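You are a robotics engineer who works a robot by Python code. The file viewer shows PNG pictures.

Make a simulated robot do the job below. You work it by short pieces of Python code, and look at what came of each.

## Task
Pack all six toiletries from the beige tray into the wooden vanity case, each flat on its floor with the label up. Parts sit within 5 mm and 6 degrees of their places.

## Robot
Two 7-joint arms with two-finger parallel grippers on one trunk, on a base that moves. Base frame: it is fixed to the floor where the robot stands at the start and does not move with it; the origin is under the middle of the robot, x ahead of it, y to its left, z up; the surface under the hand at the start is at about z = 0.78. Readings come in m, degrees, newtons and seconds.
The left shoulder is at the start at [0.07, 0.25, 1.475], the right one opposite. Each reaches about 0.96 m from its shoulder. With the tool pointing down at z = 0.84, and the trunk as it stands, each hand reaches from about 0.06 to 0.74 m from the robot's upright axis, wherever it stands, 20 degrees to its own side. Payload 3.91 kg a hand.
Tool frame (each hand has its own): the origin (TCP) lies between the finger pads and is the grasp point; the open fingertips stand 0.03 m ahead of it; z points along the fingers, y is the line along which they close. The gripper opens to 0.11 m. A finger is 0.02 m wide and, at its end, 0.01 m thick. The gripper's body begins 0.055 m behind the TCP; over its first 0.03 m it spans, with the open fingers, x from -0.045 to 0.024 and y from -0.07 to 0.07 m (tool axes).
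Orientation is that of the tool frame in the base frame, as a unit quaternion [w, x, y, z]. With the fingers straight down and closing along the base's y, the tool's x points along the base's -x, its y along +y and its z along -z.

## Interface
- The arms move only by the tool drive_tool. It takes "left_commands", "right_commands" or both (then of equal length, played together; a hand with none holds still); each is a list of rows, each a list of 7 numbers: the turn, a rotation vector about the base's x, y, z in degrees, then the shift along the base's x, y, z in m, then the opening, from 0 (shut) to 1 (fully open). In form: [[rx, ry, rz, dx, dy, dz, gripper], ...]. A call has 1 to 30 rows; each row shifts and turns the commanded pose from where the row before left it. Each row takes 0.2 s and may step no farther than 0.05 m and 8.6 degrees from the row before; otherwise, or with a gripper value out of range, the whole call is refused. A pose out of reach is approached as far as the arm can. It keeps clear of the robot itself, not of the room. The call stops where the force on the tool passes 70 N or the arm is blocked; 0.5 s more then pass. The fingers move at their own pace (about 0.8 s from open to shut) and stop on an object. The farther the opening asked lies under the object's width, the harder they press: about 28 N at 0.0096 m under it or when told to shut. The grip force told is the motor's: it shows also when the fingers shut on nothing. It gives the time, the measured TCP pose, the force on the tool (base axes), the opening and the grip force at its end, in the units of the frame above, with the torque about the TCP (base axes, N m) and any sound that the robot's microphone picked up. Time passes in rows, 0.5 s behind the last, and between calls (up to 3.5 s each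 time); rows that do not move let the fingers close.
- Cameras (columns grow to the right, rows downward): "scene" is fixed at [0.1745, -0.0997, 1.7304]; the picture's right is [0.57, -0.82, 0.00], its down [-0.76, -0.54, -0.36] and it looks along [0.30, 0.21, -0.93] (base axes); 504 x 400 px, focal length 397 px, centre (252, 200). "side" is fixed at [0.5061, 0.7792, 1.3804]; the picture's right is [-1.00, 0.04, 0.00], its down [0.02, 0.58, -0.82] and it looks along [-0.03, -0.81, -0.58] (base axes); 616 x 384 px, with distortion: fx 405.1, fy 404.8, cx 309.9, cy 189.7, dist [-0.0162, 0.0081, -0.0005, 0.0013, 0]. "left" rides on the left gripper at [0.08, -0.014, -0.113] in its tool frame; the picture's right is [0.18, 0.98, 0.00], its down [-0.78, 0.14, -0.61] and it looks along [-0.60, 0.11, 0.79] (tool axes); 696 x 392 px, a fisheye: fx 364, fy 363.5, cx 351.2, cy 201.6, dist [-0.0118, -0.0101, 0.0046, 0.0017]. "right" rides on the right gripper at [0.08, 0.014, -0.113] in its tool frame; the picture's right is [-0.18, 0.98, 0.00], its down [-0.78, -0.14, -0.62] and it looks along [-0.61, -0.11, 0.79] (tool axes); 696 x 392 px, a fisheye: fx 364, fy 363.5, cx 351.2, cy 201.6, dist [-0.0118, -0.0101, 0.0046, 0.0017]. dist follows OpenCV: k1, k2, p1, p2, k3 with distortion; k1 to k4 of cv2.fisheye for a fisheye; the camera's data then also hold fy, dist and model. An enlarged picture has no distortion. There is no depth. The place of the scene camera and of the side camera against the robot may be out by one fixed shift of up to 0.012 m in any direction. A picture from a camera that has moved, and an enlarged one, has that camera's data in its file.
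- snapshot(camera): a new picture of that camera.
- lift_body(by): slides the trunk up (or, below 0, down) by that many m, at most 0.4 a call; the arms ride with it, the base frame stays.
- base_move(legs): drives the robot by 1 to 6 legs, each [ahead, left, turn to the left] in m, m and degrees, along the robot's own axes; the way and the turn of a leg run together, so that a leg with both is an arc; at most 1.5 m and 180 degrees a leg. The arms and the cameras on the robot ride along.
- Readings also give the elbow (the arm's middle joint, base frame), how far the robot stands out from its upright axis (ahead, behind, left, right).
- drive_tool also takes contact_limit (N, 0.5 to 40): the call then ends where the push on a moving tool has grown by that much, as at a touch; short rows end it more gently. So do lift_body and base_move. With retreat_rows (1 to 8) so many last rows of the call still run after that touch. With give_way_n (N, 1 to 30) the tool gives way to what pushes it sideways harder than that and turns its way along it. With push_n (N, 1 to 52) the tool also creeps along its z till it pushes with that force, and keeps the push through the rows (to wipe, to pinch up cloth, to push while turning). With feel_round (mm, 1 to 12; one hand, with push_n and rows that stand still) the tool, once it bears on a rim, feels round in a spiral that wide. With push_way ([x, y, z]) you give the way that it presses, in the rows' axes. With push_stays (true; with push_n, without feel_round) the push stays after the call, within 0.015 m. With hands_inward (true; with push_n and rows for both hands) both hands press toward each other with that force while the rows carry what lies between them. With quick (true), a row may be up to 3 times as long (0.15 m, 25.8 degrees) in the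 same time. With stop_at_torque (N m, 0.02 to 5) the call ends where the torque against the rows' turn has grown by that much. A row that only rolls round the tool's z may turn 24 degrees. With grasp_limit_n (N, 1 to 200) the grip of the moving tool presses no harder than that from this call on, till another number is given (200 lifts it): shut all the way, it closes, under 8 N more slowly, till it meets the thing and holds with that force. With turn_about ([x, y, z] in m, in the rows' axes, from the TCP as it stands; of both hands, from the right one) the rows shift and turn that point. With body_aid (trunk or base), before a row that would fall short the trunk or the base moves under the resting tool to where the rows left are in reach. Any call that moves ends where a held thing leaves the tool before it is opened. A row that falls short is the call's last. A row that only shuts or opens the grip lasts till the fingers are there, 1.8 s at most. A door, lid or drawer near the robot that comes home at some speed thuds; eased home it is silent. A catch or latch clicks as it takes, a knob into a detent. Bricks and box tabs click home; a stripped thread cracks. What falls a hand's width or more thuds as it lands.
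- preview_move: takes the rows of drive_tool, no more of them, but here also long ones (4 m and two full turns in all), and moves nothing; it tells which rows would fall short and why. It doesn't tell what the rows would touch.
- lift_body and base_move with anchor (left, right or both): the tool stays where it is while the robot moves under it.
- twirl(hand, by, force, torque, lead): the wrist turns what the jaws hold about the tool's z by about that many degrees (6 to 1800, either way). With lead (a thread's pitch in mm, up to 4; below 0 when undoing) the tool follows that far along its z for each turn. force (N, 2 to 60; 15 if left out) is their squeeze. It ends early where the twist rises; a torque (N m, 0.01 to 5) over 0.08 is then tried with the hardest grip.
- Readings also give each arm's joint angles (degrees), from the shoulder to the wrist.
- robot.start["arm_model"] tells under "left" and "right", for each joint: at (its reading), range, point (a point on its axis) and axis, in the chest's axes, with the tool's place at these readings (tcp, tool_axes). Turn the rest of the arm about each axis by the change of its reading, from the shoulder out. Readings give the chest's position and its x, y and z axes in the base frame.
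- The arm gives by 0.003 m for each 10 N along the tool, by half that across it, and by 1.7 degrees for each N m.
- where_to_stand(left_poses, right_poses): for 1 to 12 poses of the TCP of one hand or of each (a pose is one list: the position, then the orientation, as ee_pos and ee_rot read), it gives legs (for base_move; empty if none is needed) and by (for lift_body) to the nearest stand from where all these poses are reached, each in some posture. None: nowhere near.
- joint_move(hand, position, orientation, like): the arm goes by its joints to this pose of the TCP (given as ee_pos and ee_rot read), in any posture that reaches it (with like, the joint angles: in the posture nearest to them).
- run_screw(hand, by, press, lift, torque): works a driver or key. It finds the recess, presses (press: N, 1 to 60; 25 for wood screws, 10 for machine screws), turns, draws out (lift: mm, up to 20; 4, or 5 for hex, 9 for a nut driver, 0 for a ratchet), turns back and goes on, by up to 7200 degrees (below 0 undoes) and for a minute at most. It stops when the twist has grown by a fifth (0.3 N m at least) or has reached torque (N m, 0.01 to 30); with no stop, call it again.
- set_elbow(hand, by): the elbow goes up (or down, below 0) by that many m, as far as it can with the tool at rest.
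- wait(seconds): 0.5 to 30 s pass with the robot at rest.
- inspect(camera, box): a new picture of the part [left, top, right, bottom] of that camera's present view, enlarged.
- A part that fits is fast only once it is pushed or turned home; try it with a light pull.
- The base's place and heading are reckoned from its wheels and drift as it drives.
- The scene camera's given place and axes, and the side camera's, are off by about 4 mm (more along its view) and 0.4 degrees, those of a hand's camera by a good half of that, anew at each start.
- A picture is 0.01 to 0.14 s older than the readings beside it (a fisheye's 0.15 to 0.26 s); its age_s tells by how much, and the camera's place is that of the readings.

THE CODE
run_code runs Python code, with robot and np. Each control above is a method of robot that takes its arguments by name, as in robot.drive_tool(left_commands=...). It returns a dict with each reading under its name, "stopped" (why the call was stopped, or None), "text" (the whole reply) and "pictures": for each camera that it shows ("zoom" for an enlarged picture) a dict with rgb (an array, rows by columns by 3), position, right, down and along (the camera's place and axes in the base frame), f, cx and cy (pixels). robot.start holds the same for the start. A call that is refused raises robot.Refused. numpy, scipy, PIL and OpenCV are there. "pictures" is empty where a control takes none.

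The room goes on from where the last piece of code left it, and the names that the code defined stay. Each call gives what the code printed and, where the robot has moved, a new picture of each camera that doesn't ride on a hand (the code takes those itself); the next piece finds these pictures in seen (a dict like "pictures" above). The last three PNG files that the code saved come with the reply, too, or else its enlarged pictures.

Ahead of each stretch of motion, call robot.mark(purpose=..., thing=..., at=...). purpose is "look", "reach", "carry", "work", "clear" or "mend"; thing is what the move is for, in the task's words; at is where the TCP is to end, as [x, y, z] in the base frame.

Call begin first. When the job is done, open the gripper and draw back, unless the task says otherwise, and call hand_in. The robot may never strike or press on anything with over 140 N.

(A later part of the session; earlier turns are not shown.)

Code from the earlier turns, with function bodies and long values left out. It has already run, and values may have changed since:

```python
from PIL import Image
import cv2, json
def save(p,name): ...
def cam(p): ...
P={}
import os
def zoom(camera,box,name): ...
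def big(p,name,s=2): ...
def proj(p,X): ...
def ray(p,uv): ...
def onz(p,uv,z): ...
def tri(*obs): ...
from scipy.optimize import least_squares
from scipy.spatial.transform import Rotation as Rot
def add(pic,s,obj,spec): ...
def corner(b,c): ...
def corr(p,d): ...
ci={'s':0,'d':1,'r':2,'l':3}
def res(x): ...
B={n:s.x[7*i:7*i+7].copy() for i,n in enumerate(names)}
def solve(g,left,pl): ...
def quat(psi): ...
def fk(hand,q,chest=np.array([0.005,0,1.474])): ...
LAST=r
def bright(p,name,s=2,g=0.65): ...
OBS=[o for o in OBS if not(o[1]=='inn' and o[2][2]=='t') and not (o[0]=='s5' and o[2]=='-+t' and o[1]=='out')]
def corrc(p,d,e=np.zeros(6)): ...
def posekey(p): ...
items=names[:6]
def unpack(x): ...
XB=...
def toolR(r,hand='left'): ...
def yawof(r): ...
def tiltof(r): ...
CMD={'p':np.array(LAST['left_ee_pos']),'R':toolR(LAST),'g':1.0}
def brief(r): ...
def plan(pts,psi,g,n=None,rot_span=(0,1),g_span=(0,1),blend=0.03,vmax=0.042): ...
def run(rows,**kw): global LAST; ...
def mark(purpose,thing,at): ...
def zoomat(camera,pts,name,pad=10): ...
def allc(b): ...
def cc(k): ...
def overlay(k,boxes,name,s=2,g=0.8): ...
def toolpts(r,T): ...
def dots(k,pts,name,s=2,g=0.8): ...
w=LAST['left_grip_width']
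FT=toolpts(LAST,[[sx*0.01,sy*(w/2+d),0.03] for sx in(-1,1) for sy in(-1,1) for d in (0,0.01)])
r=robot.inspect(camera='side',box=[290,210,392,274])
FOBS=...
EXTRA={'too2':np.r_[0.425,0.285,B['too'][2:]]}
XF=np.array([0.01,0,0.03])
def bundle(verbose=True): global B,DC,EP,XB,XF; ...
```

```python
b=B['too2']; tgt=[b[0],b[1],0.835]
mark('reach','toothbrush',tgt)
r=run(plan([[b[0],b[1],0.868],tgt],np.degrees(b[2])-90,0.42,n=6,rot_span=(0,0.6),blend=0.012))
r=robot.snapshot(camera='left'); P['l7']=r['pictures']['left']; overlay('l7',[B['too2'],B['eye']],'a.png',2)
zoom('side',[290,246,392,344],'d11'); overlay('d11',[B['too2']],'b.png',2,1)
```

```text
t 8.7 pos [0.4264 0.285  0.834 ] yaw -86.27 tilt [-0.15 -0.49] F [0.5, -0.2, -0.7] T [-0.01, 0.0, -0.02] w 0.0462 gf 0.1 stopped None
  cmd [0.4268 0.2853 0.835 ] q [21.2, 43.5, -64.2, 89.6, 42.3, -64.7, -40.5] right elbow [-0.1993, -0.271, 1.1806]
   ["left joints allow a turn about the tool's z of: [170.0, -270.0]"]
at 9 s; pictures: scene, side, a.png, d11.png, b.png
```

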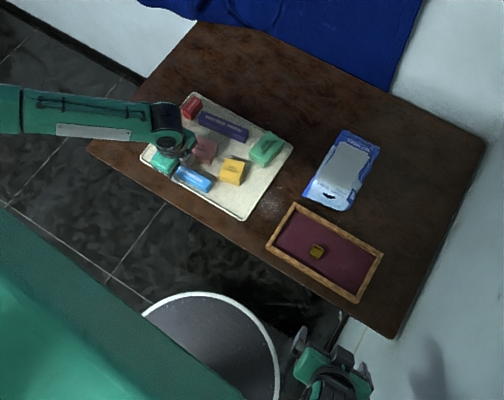

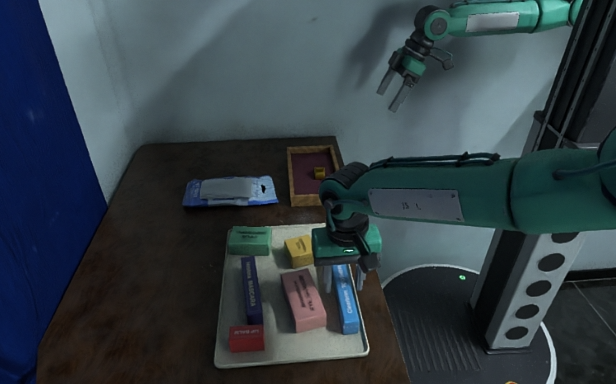

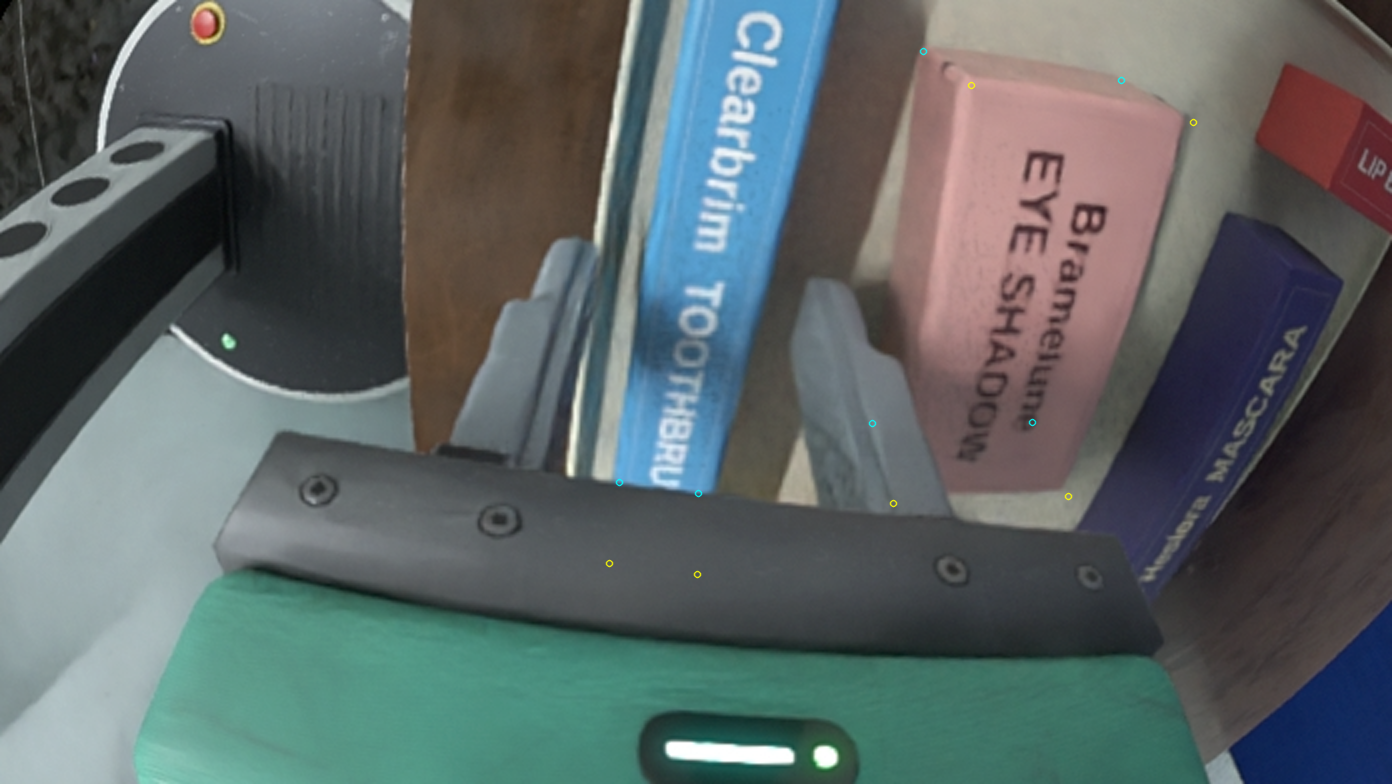

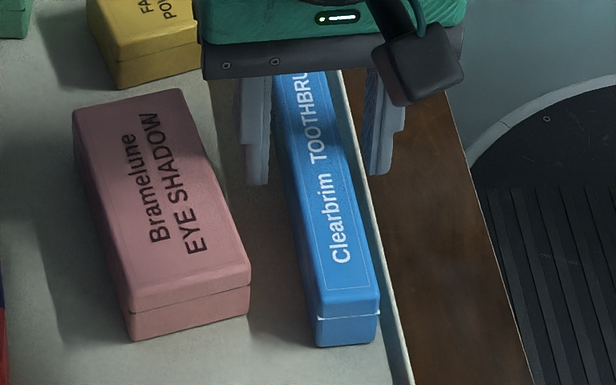

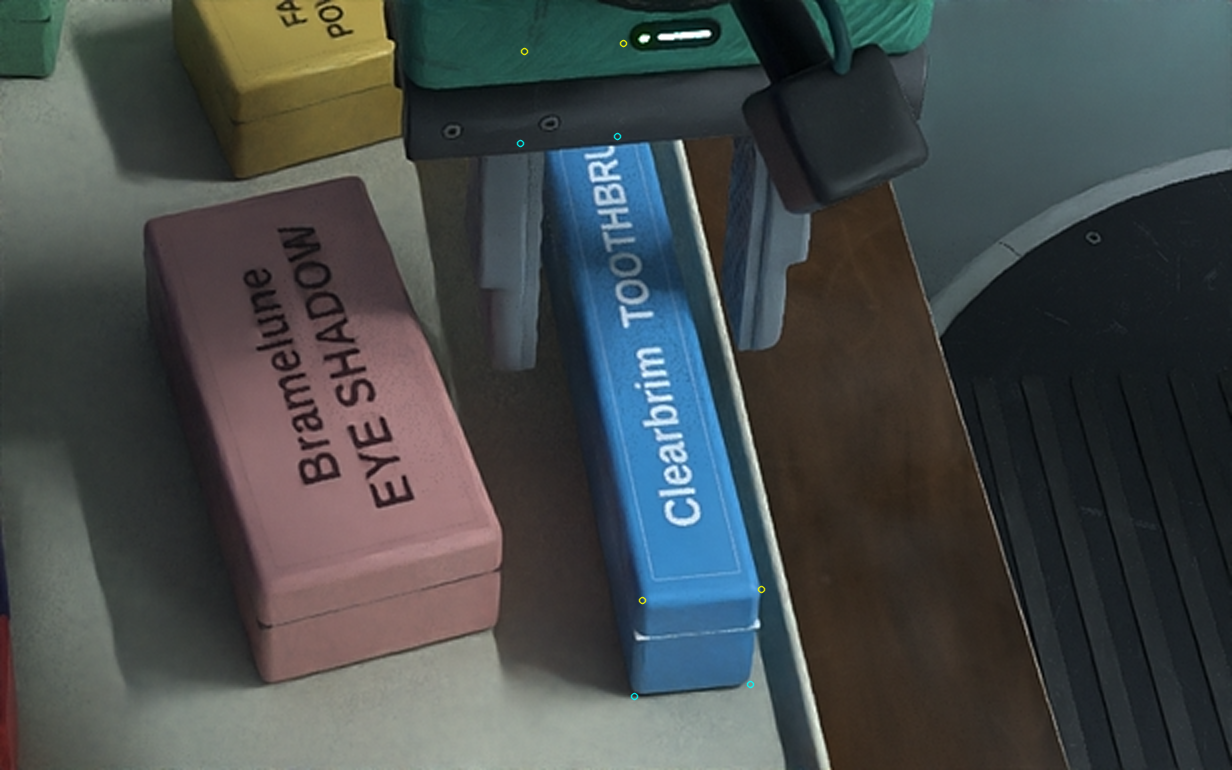

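```python
def case(u,v):
    b=B['inn'];a=b[2]; return np.array([b[0]+(np.cos(a)*u-np.sin(a)*v)/1000,b[1]+(np.sin(a)*u+np.cos(a)*v)/1000])
def uncase(xy):
    b=B['inn'];a=b[2];d=(np.array(xy)[:2]-b[:2])*1000; return np.array([np.cos(a)*d[0]+np.sin(a)*d[1],-np.sin(a)*d[0]+np.cos(a)*d[1]])
CY=np.degrees(B['inn'][2])
PLACE={'too':(42,-28,26,166),'lip':(14,28,26,54),'pow':(28,84,54,54),'soap':(-28,70,54,82),'mas':(-42,-42,26,138),'eye':(0,-56,54,110)}
def boxtool(b,r):  # corners of a box in the tool frame
    return toolR(r).inv().apply(np.array(allc(b))-np.array(r['left_ee_pos']))
r=run([[0,0,0,0,0,0,0.0]],grasp_limit_n=20); G=r
HT=boxtool(B['too2'],G); print(HT.mean(0))
assert 0.021<r['left_grip_width']<0.028
xy=case(42-2.5,-28+2.5)
mark('carry','toothbrush',[*case(42,-28),0.8425])
p=CMD['p']
r=run(plan([[p[0],p[1],0.90],[*xy,0.90],[*xy,0.868]],CY-90,0.0))
def held(): return toolpts(LAST,HT)
def look(tag):
    for c,k in(('left','l'),('right','r')):
        P[k+tag]=robot.snapshot(camera=c)['pictures'][c]
look('10')
CP=np.array(allc(B['out'])+allc(B['inn'])+allc(B['sock']))
dots('l10',np.r_[CP,held()],'a.png',2,0.7)
zoomat('right',held(),'r11',15); dots('r11',np.r_[CP,held()],'b.png',1.5,0.7)
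zoomat('side',np.r_[CP,held()],'d12',5); dots('d12',np.r_[CP,held()],'c.png',2,0.7)
```

```text
t 9.9 pos [0.4263 0.2848 0.8339] yaw -85.79 tilt [-0.15 -0.33] F [0.6, -0.6, 0.4] T [-0.01, -0.02, -0.03] w 0.0257 gf 17.5 stopped None
  cmd [0.4268 0.2853 0.835 ] q [21.1, 43.4, -64.1, 89.7, 42.0, -64.7, -40.0] right elbow [-0.1993, -0.271, 1.1806]
   ["left joints allow a turn about the tool's z of: [170.0, -270.0]"]
[0.0006 0.0006 0.033 ]
t 14.3 pos [ 0.4996 -0.1432  0.869 ] yaw -87.24 tilt [-0.23 -0.41] F [0.1, 0.6, -0.9] T [-0.03, 0.01, 0.01] w 0.0257 gf 17.4 stopped None
  cmd [ 0.5008 -0.1412  0.868 ] q [36.5, -10.3, -70.7, 50.8, 32.3, -75.6, -28.1] right elbow [-0.1993, -0.271, 1.1806]
   ["left joints allow a turn about the tool's z of: [150.0, -50.0]"]
at 14 s; pictures: scene, side, b.png, d12.png, c.png
```

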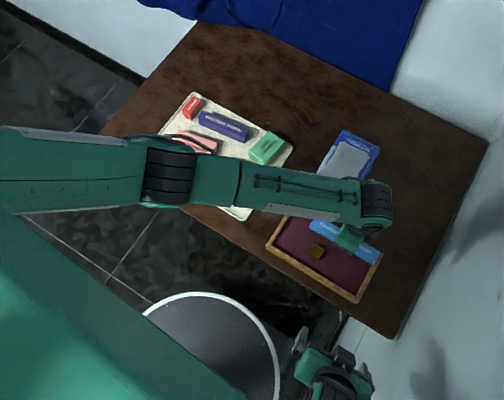

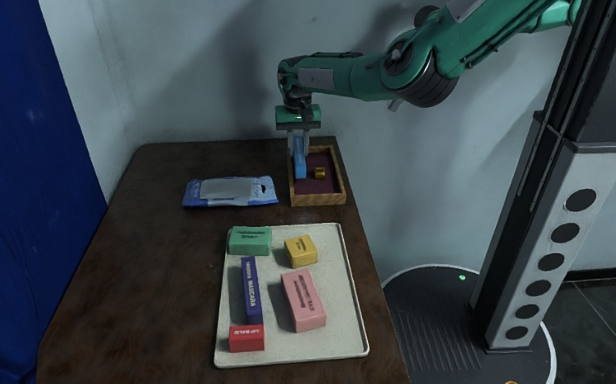

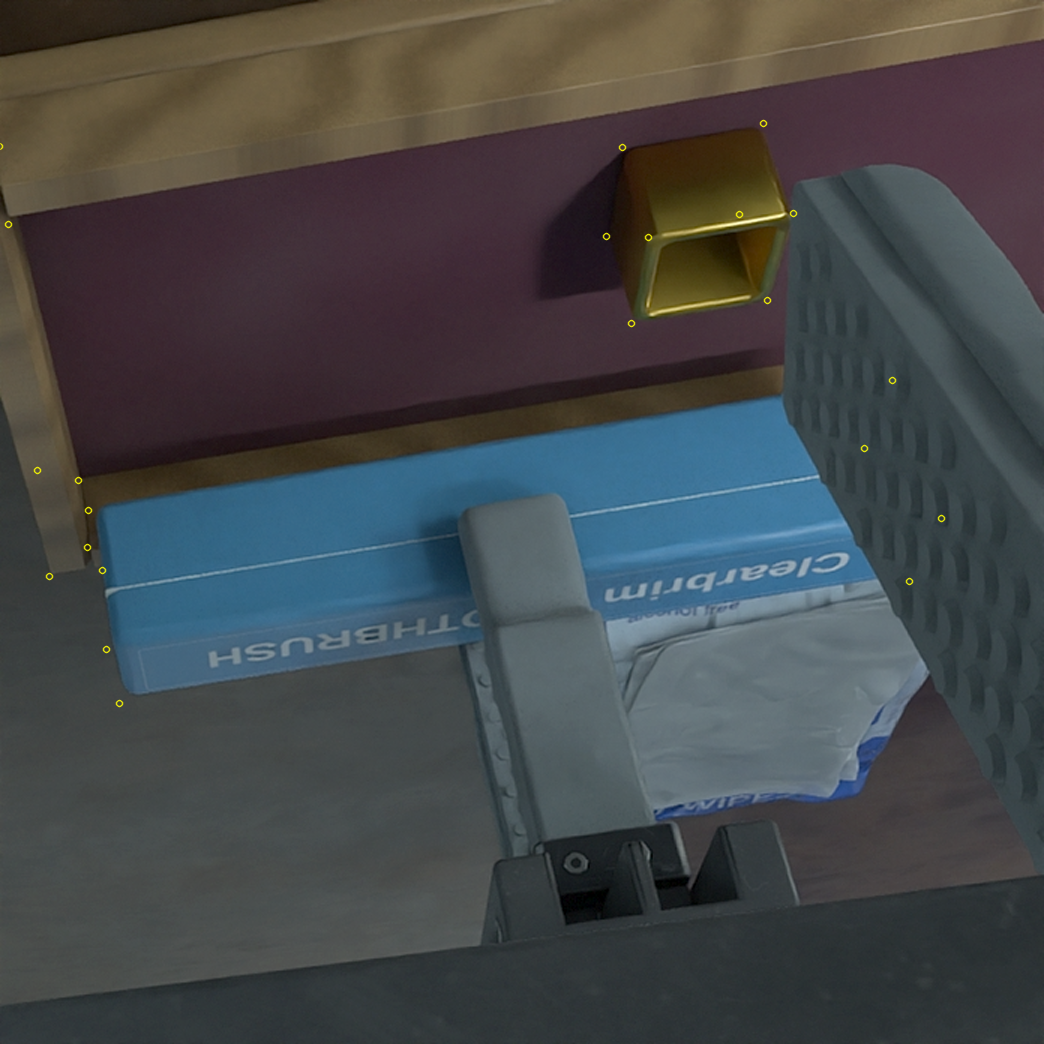

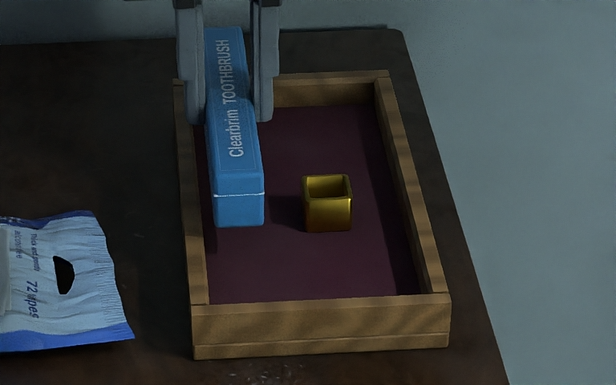

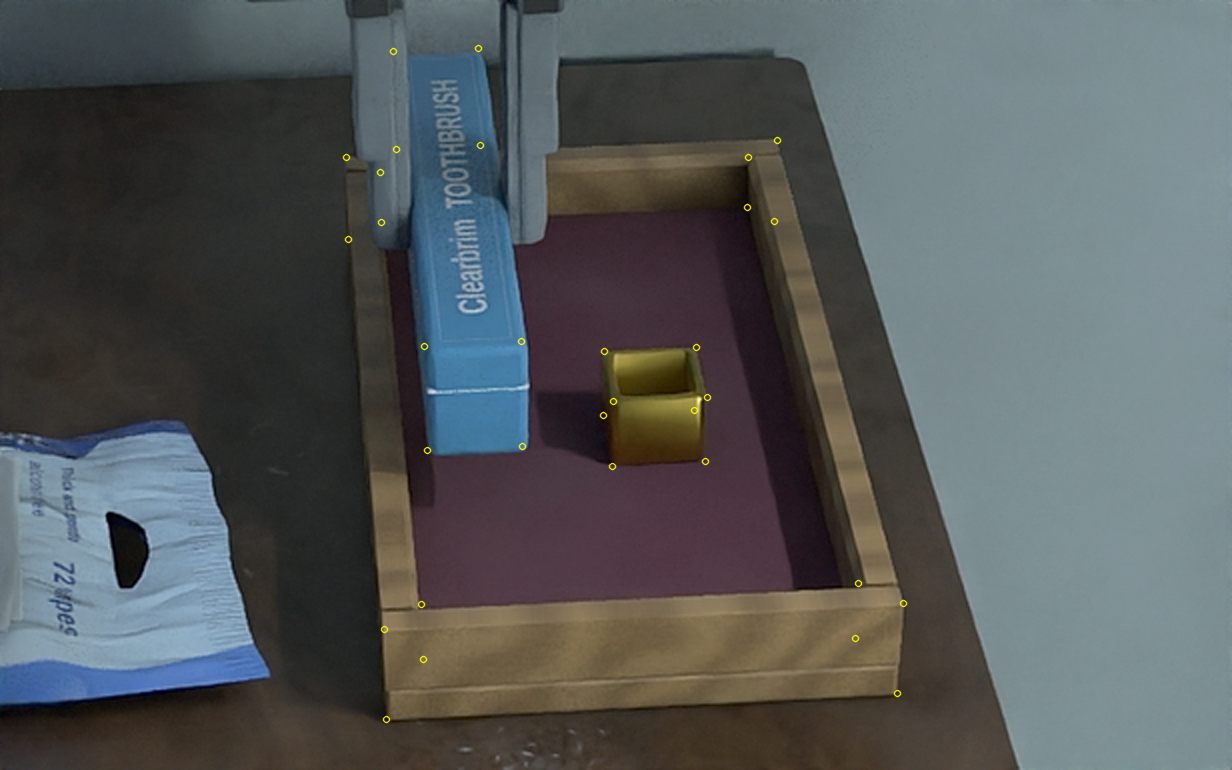

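```python
zoomat('scene',held(),'s12',6); dots('s12',np.r_[CP,held()],'b.png',2,0.7)
dots('l10',np.r_[CP,held()],'a.png',2,0.7)
zoom('left',[150,0,560,130],'l12'); dots('l12',np.r_[CP,held()],'c.png',1.5,0.7)
os.utime('a.png');os.utime('b.png');os.utime('c.png')
```

```text
at 14 s; pictures: a.png, b.png, c.png
```

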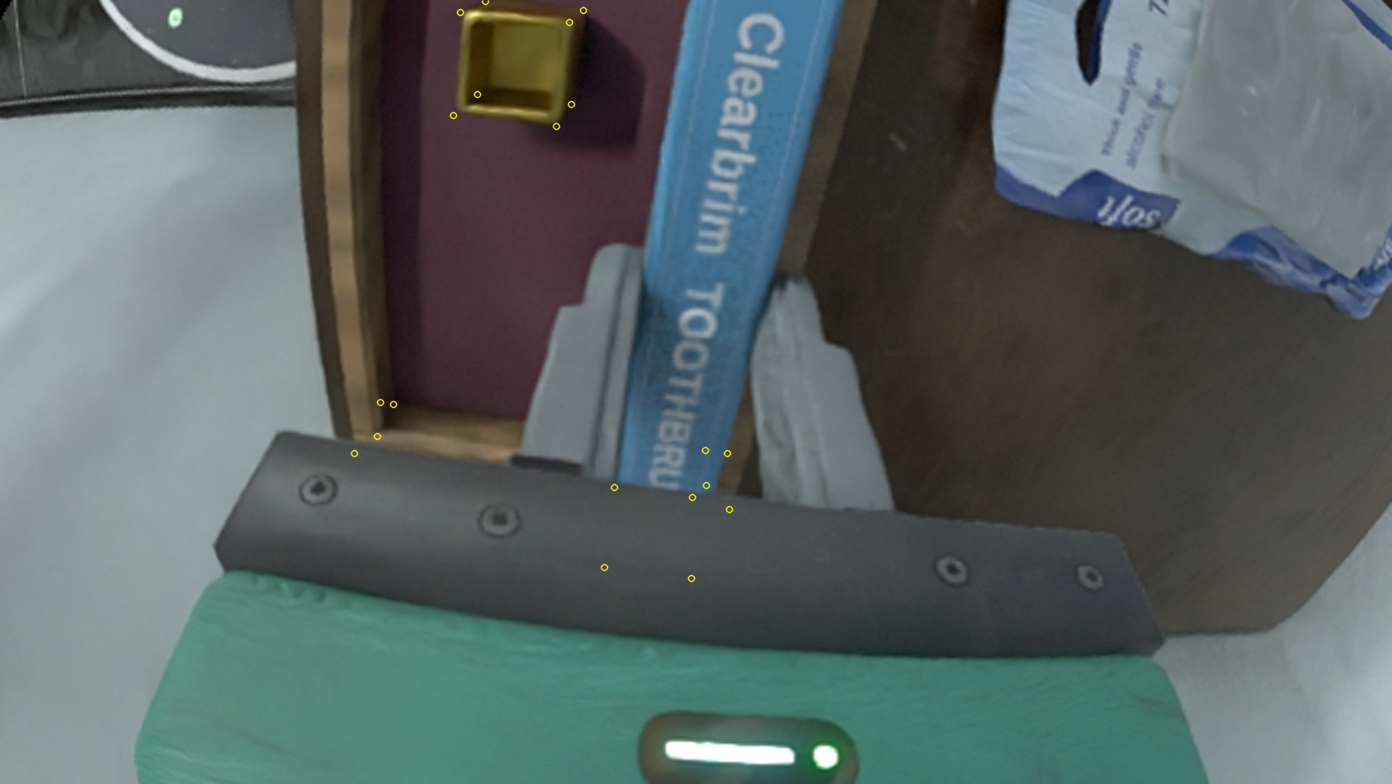

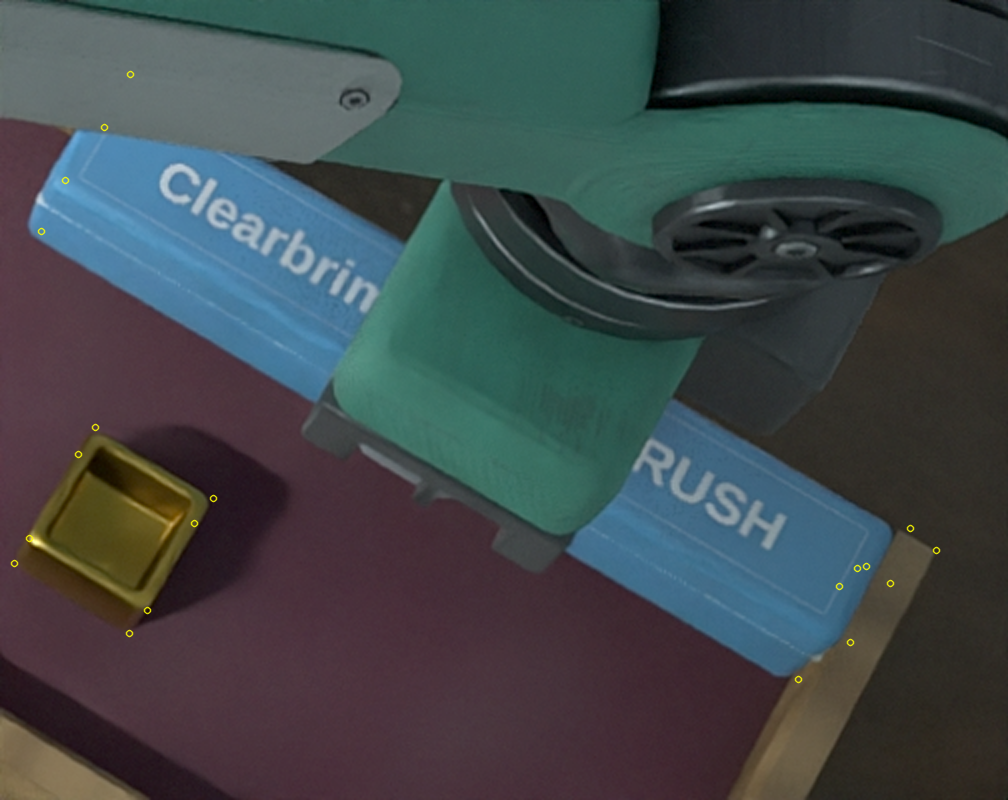

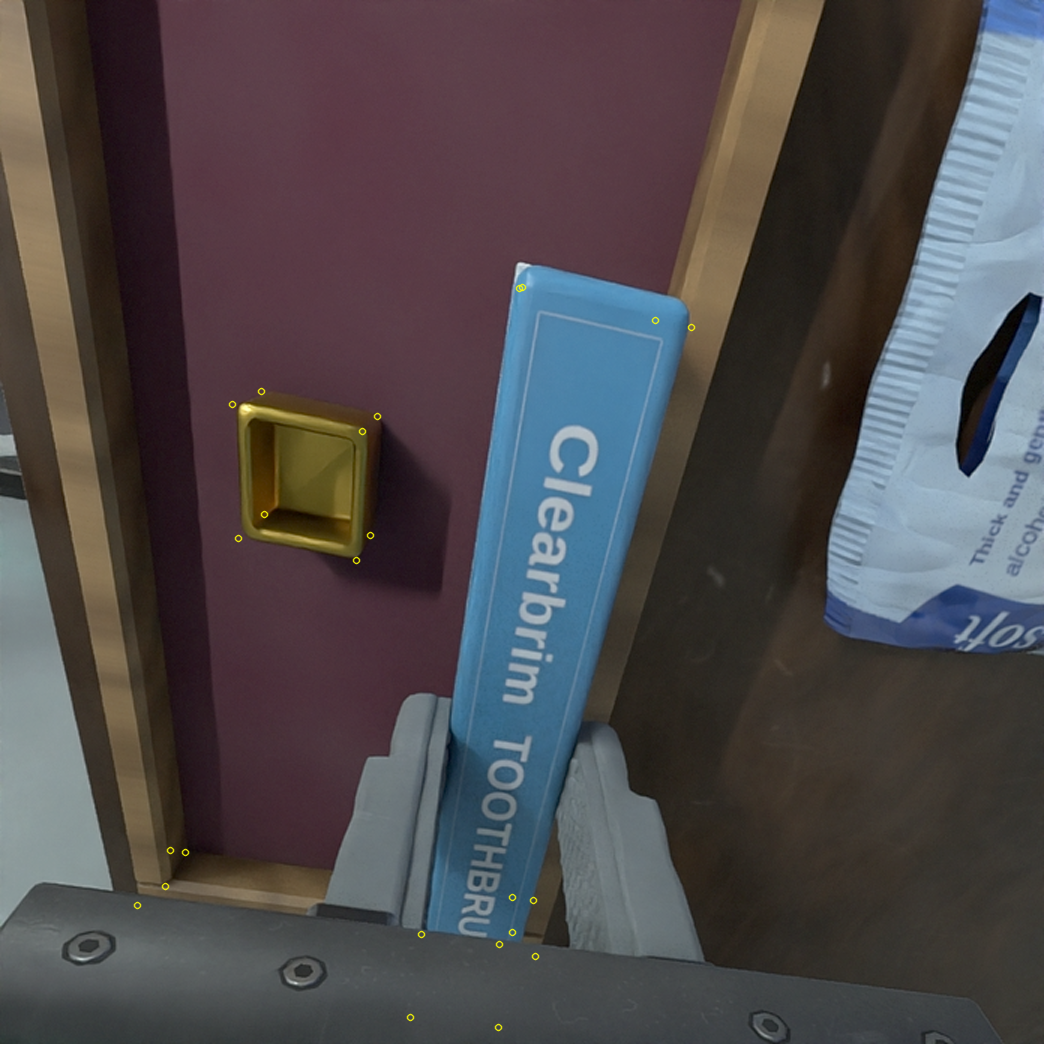

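```python
def fitpose(obs,b0,free_tilt=True):
    """obs: (pic,scale,{corner:uv}); returns box and tilt"""
    L=[(k,c,np.array(uv)/s) for k,s,d in obs for c,uv in d.items()]
    def pts(x,cs):
        h=b0[6]-b0[5]; loc=np.array([[(1 if c[0]=='+' else -1)*b0[3]/2,(1 if c[1]=='+' else -1)*b0[4]/2,(1 if c[2]=='t' else -1)*h/2] for c in cs])
        return x[:3]+Rot.from_euler('xyz',[x[4],x[5],x[3]]).apply(loc)
    Q={k:cc(k) for k,_,_ in L}
    def res(x):
        X=pts(x,[c for _,c,_ in L]); r=[]
        for (k,c,uv),Xi in zip(L,X):
            sg=max(1.2,P[k]['f']*0.0004/np.linalg.norm(Xi-P[k]['position'])); r+=list((proj(Q[k],Xi)[0]-uv)/sg)
        return np.r_[r,x[4:]/np.radians(0.7 if free_tilt else 0.01),(x[2]-(b0[5]+b0[6])/2)/(0.002 if free_tilt else 0.0003)]
    s=least_squares(res,[b0[0],b0[1],(b0[5]+b0[6])/2,b0[2],0,0],loss='soft_l1',x_scale=0.001); x=s.x
    print('centre',x[:3],'uv',np.round(uncase(x[:2]),1),'bottom z %.4f'%(x[2]-(b0[6]-b0[5])/2),'yaw-case %.2f'%(np.degrees(x[3])-CY),'tilt',np.round(np.degrees(x[4:]),2),'rms %.2f'%np.sqrt(np.mean(s.fun[:-3]**2)))
    h=b0[6]-b0[5]
    return np.array([x[0],x[1],x[3],b0[3],b0[4],x[2]-h/2,x[2]+h/2])
c0=held().mean(0); print('pred',c0,uncase(c0))
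b0=np.r_[c0[:2],np.radians(CY),B['too'][3:5],c0[2]-0.01635,c0[2]+0.01635]
hb=fitpose([('s12',2,{'-+b':(26,228),'+-t':(895,527),'--b':(784,680),'--t':(835,640)}),('l12',1.5,{'++t':(691,301),'-+t':(519,263)}),('r11',1.5,{'--b':(97,508),'+-t':(130,696),'--t':(117,641)}),('d12',2,{'++b':(431,454),'-+b':(529,451),'--t':(483,52),'++t':(427,349),'-+t':(527,345)})],b0)
print(boxtool(hb,LAST).mean(0))
```

```text
pred [ 0.5    -0.1428  0.836 ] [ 38.7146 -27.0405]
centre [ 0.4988 -0.1403  0.8359] uv [ 37.5 -24.5] bottom z 0.8196 yaw-case -0.08 tilt [0.09 0.27] rms 0.75
[ 0.0032 -0.0006  0.033 ]
at 14 s; pictures: none, as the robot has not moved
```

```python
def dcase(du,dv): return case(du,dv)-case(0,0)
def sync():
    CMD['p']=np.array(LAST['left_ee_pos']); CMD['R']=toolR(LAST)
def steps(L,g=None,dyaw=0):
    g=CMD['g'] if g is None else g
    return [[0,0,float(dyaw if i==0 else 0),*map(float,dcase(du,dv)),float(dz/1000),g] for i,(du,dv,dz) in enumerate(L)]
sync()
mark('carry','toothbrush',CMD['p']+np.r_[dcase(4.5,-3.5),-0.0267])
r=run(steps([(2,-1.5,-4),(1.3,-0.8,-4.5),(0,0,-4.5),(0.5,-0.5,-4.5),(0.5,-0.5,-4),(0,0,-3),(0,0,-2),(0,0,-1.5)]),contact_limit=4)
zoomat('scene',allc(hb),'s13',10); zoomat('side',CP,'d13',5); zoomat('right',allc(hb),'r13',22)
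def nom(n,uv=None):
    u,v,w,l=PLACE[n]
    if uv is not None: u,v=uv
    return np.r_[case(u,v),B['inn'][2],(w-0.6)/1000,(l-1.0)/1000,B['inn'][5],B['inn'][5]+0.0327]
overlay('s13',[nom('too')],'a.png',2,0.7); overlay('d13',[nom('too')],'b.png',2,0.7); overlay('r13',[nom('too')],'c.png',1.5,0.7)
```

```text
t 16.6 pos [ 0.5052 -0.146   0.8423] yaw -87.24 tilt [-0.23 -0.41] F [-0.1, 0.9, -0.6] T [0.04, -0.02, 0.0] w 0.0257 gf 17.8 stopped stopped in row 8 (left hand): the force on the tool changed by as much as was asked; the commanded pose now lies on the row's line, as far along as the tool got
  cmd [ 0.504  -0.1463  0.841 ] q [36.7, -13.7, -70.5, 41.8, 32.3, -70.5, -30.9] right elbow [-0.1993, -0.271, 1.1806]
   ["left joints allow a turn about the tool's z of: [150.0, 0.0]", "stopped in row 8 (left hand): the force on the tool changed by as much as was asked; the commanded pose now lies on the row's line, as far along as the tool got"]
at 17 s; pictures: scene, side, a.png, b.png, c.png
```

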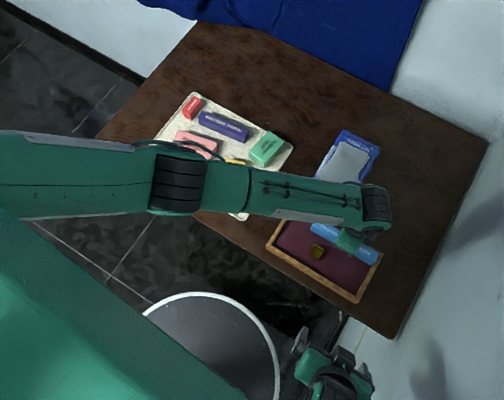

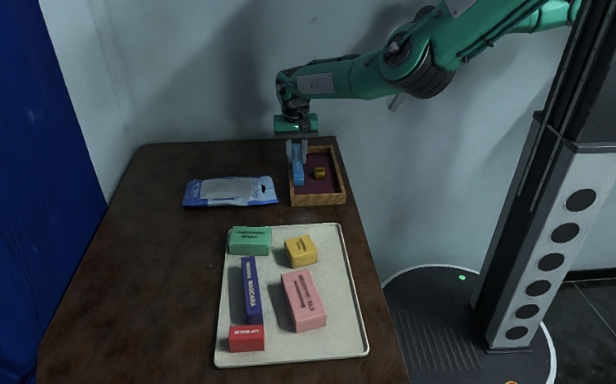

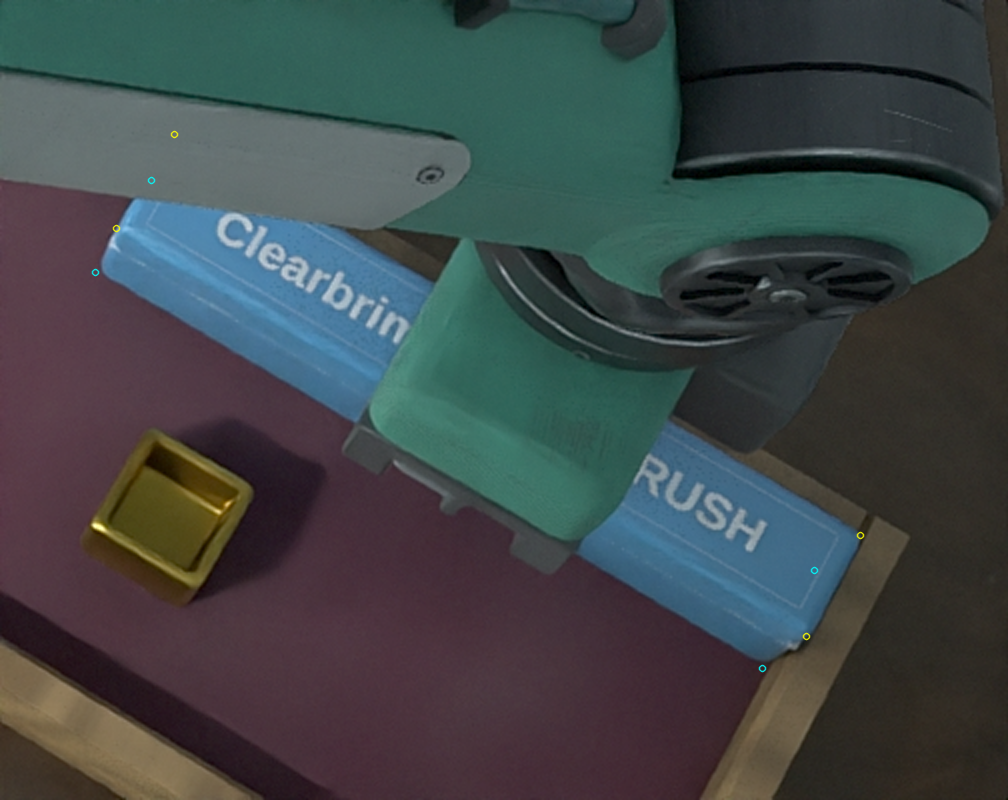

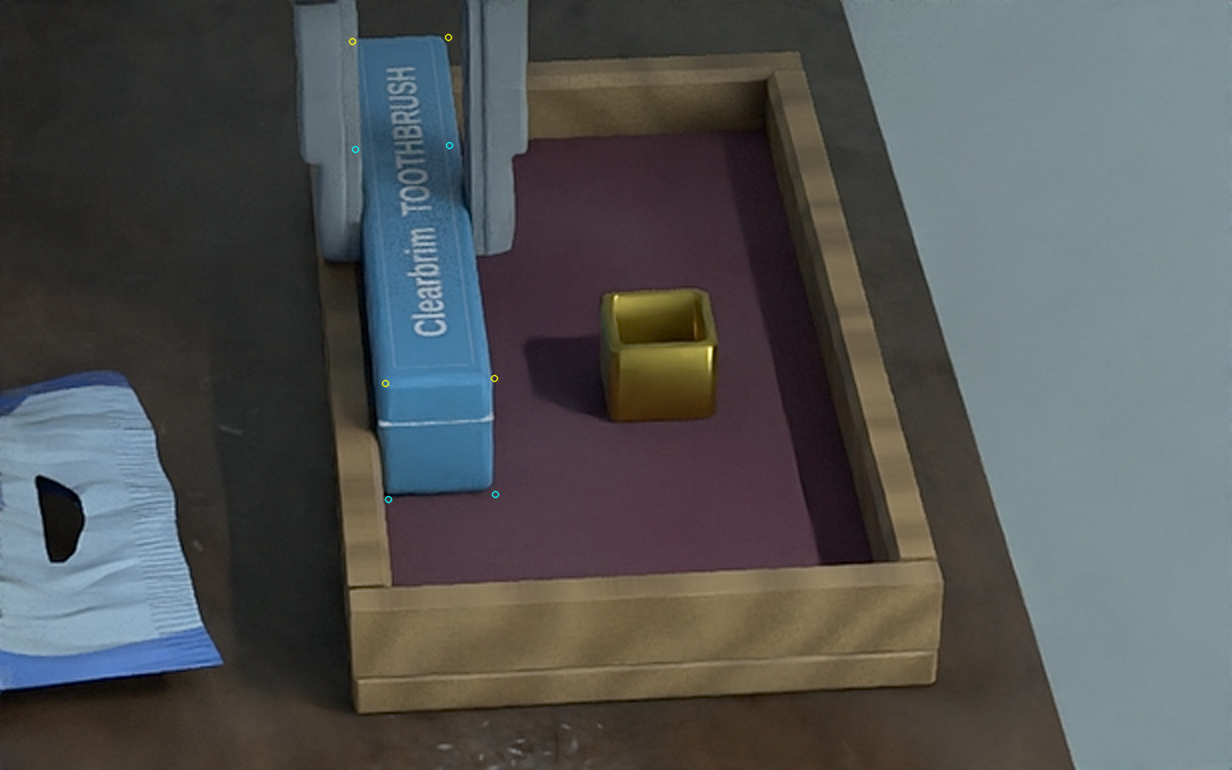

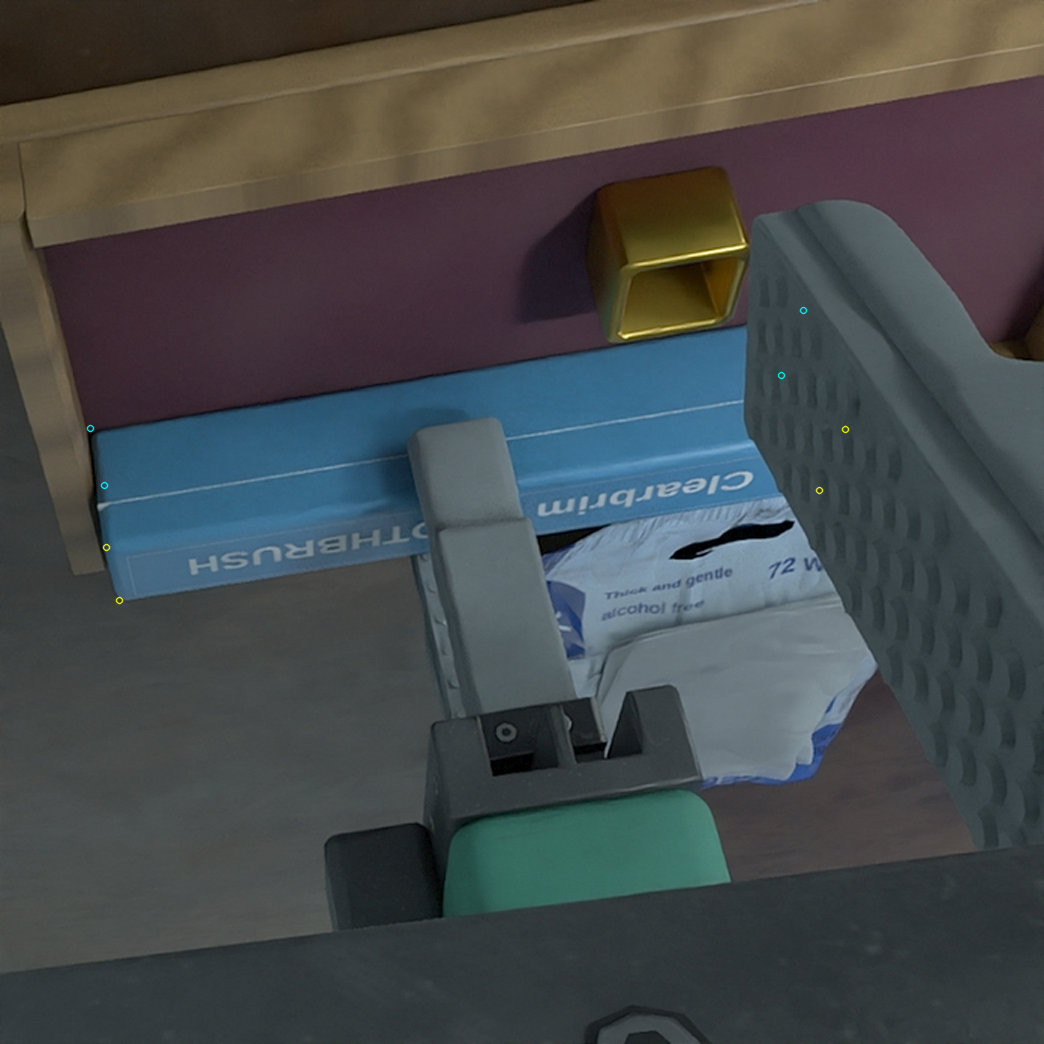

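```python
def release(thing,g):
    sync(); mark('clear',thing,CMD['p']+[0,0,0.05]); return run([[0,0,0,0,0,0,g]])
def goto_pick(n,thing,psi,g,zh=0.872,off=(0,0),zt=0.905):
    sync(); b=B[n]; p=CMD['p']; xy=b[:2]+np.array(off)
    mark('reach',thing,[*xy,0.835])
    rows=plan([[p[0],p[1],zt],[*xy,zt],[*xy,zh]],psi,g,rot_span=(0.2,0.92),g_span=(0.3,0.7))
    t=robot.preview_move(left_commands=rows)['text']; assert 'every row' in t,t
    return run(rows)
release('toothbrush',0.36)
goto_pick('lip','lip balm',np.degrees(B['lip'][2])-90,0.67)
zoomat('left',allc(B['lip']),'l14',25); zoomat('scene',CP,'s14',4)
overlay('l14',[B['lip'],B['mas']],'a.png',1.5,0.8); overlay('s14',[nom('too'),B['out']],'b.png',2,0.7)
```

```text
t 17.3 pos [ 0.5039 -0.1458  0.8418] yaw -87.24 tilt [-0.15 -0.33] F [-0.8, -0.1, 0.3] T [0.0, 0.01, 0.03] w 0.04 gf 0.1 stopped None
  cmd [ 0.5052 -0.146   0.8423] q [36.6, -13.6, -70.5, 41.9, 32.2, -70.6, -30.8] right elbow [-0.1984, -0.2731, 1.179]
   ["left joints allow a turn about the tool's z of: [150.0, 0.0]"]
t 22.3 pos [0.5924 0.3822 0.8708] yaw -87.41 tilt [0.08 0.24] F [0.1, -0.5, 0.1] T [0.01, -0.01, 0.0] w 0.0742 gf 0.2 stopped None
  cmd [0.5923 0.381  0.872 ] q [34.7, 37.3, -55.5, 63.2, 53.7, -68.0, -67.6] right elbow [-0.1984, -0.2731, 1.179]
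   ["left joints allow a turn about the tool's z of: [110.0, -300.0]"]
at 22 s; pictures: scene, side, s14.png, a.png, b.png
```

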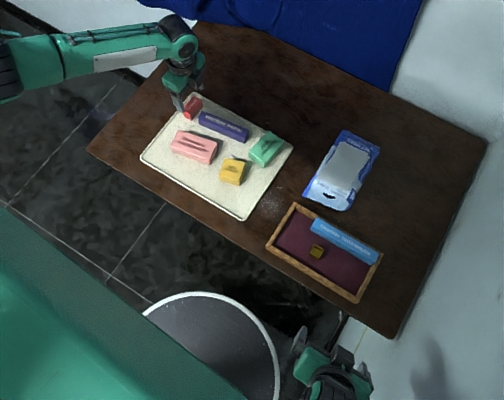

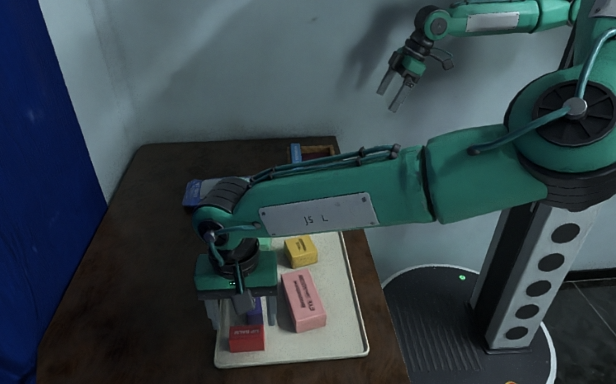

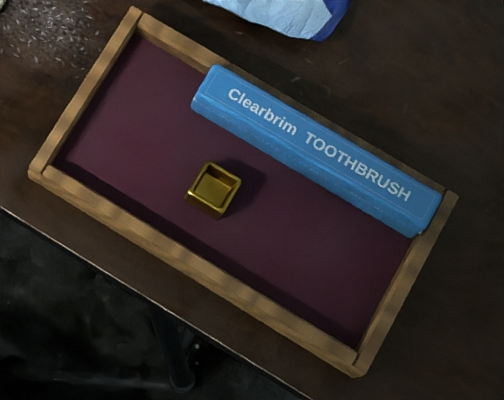

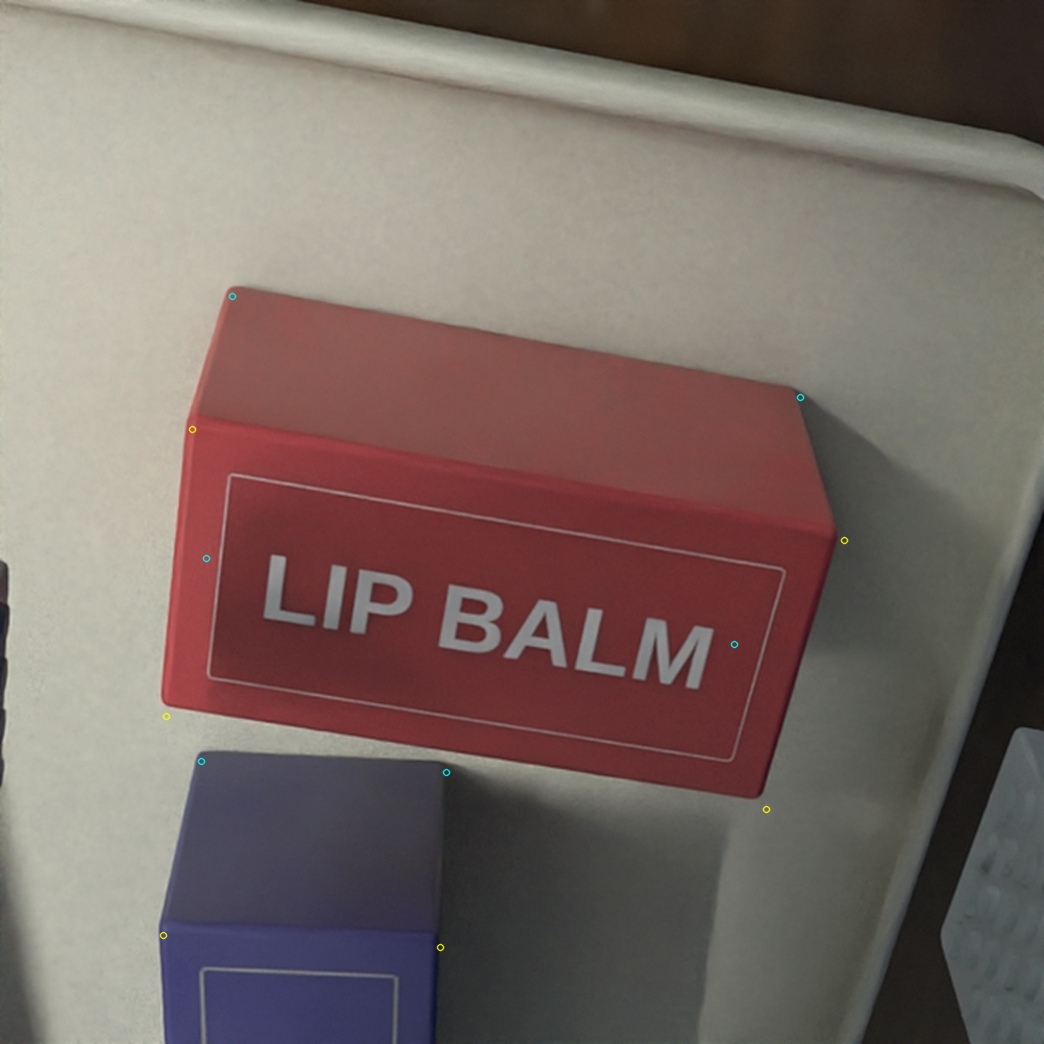

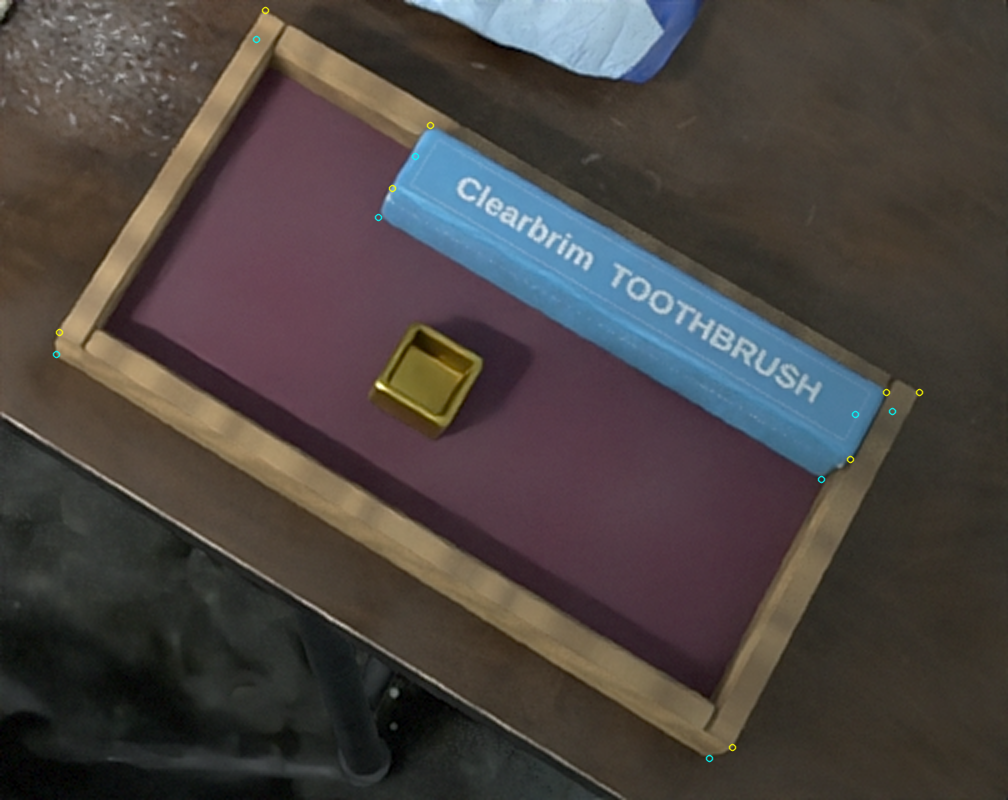

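```python
def grip(thing,d,wlo,whi,dyaw=0):
    global G
    d=np.array(d,float); mark('reach',thing,CMD['p']+d)
    f=[0.15,0.3,0.3,0.18,0.07]; fx=[0.45,0.45,0.1,0,0]
    run([[0,0,dyaw*b,d[0]*b,d[1]*b,d[2]*a,CMD['g']] for a,b in zip(f,fx)]+[[0,0,0,0,0,0,0.0]],grasp_limit_n=20); G=LAST
    assert wlo<G['left_grip_width']<whi and not G['stopped']
def carry(thing,uv,psi,zh=0.868,zt=0.90,zend=0.8425):
    xy=case(*uv); p=CMD['p']; mark('carry',thing,[*xy,zend])
    rows=plan([[p[0],p[1],zt],[*xy,zt],[*xy,zh]],psi,0.0,rot_span=(0.17,0.88))
    t=robot.preview_move(left_commands=rows)['text']; assert 'every row' in t,t
    return run(rows)
grip('lip balm',[-0.0003,0,-0.0365],0.049,0.056)
carry('lip balm',(14,28),CY,zh=0.881,zt=0.905)
def predbox(n,dims,uv=None):
    c=np.array(LAST['left_ee_pos']); return np.r_[c[:2],np.radians(CY),dims,c[2]-0.018-0.0327,c[2]-0.018]
hb=predbox('lip',[0.026,0.054])
def views(tag,hb,others,padl=30,sc=True):
    zoomat('left',allc(hb),'l'+tag,padl); zoomat('side',allc(hb),'d'+tag,14); zoomat('scene',allc(hb),'s'+tag,14); zoomat('right',allc(hb),'r'+tag,25)
    for k,s in (('l',1.5),('d',2),('s',2),('r',1.5)): overlay(k+tag,[hb]+others,k+'_o.png',s,0.7)
    for k in ('l','d','s'): os.utime(k+'_o.png')
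views('15',hb,[B['sock'],nom('too')])
```

```text
t 24.6 pos [0.5934 0.3826 0.8369] yaw -87.41 tilt [0. 0.] F [0.3, -0.2, 1.3] T [-0.02, -0.03, 0.01] w 0.053 gf 17.9 stopped None
  cmd [0.592  0.381  0.8355] q [34.4, 33.7, -55.7, 55.6, 53.6, -64.1, -71.0] right elbow [-0.1984, -0.2731, 1.179]
   ["left joints allow a turn about the tool's z of: [100.0, -290.0]"]
t 29.4 pos [ 0.4727 -0.0873  0.8811] yaw 2.41 tilt [-0.    0.11] F [0.1, 1.2, 0.1] T [-0.01, -0.01, 0.0] w 0.053 gf 18.2 stopped None
  cmd [ 0.4728 -0.0889  0.881 ] q [22.7, -5.7, -52.7, 67.9, 14.6, -86.5, 52.9] right elbow [-0.1971, -0.2667, 1.1774]
   ["left joints allow a turn about the tool's z of: [260.0, -20.0]"]
at 29 s; pictures: scene, side, l_o.png, r_o.png, s_o.png
```

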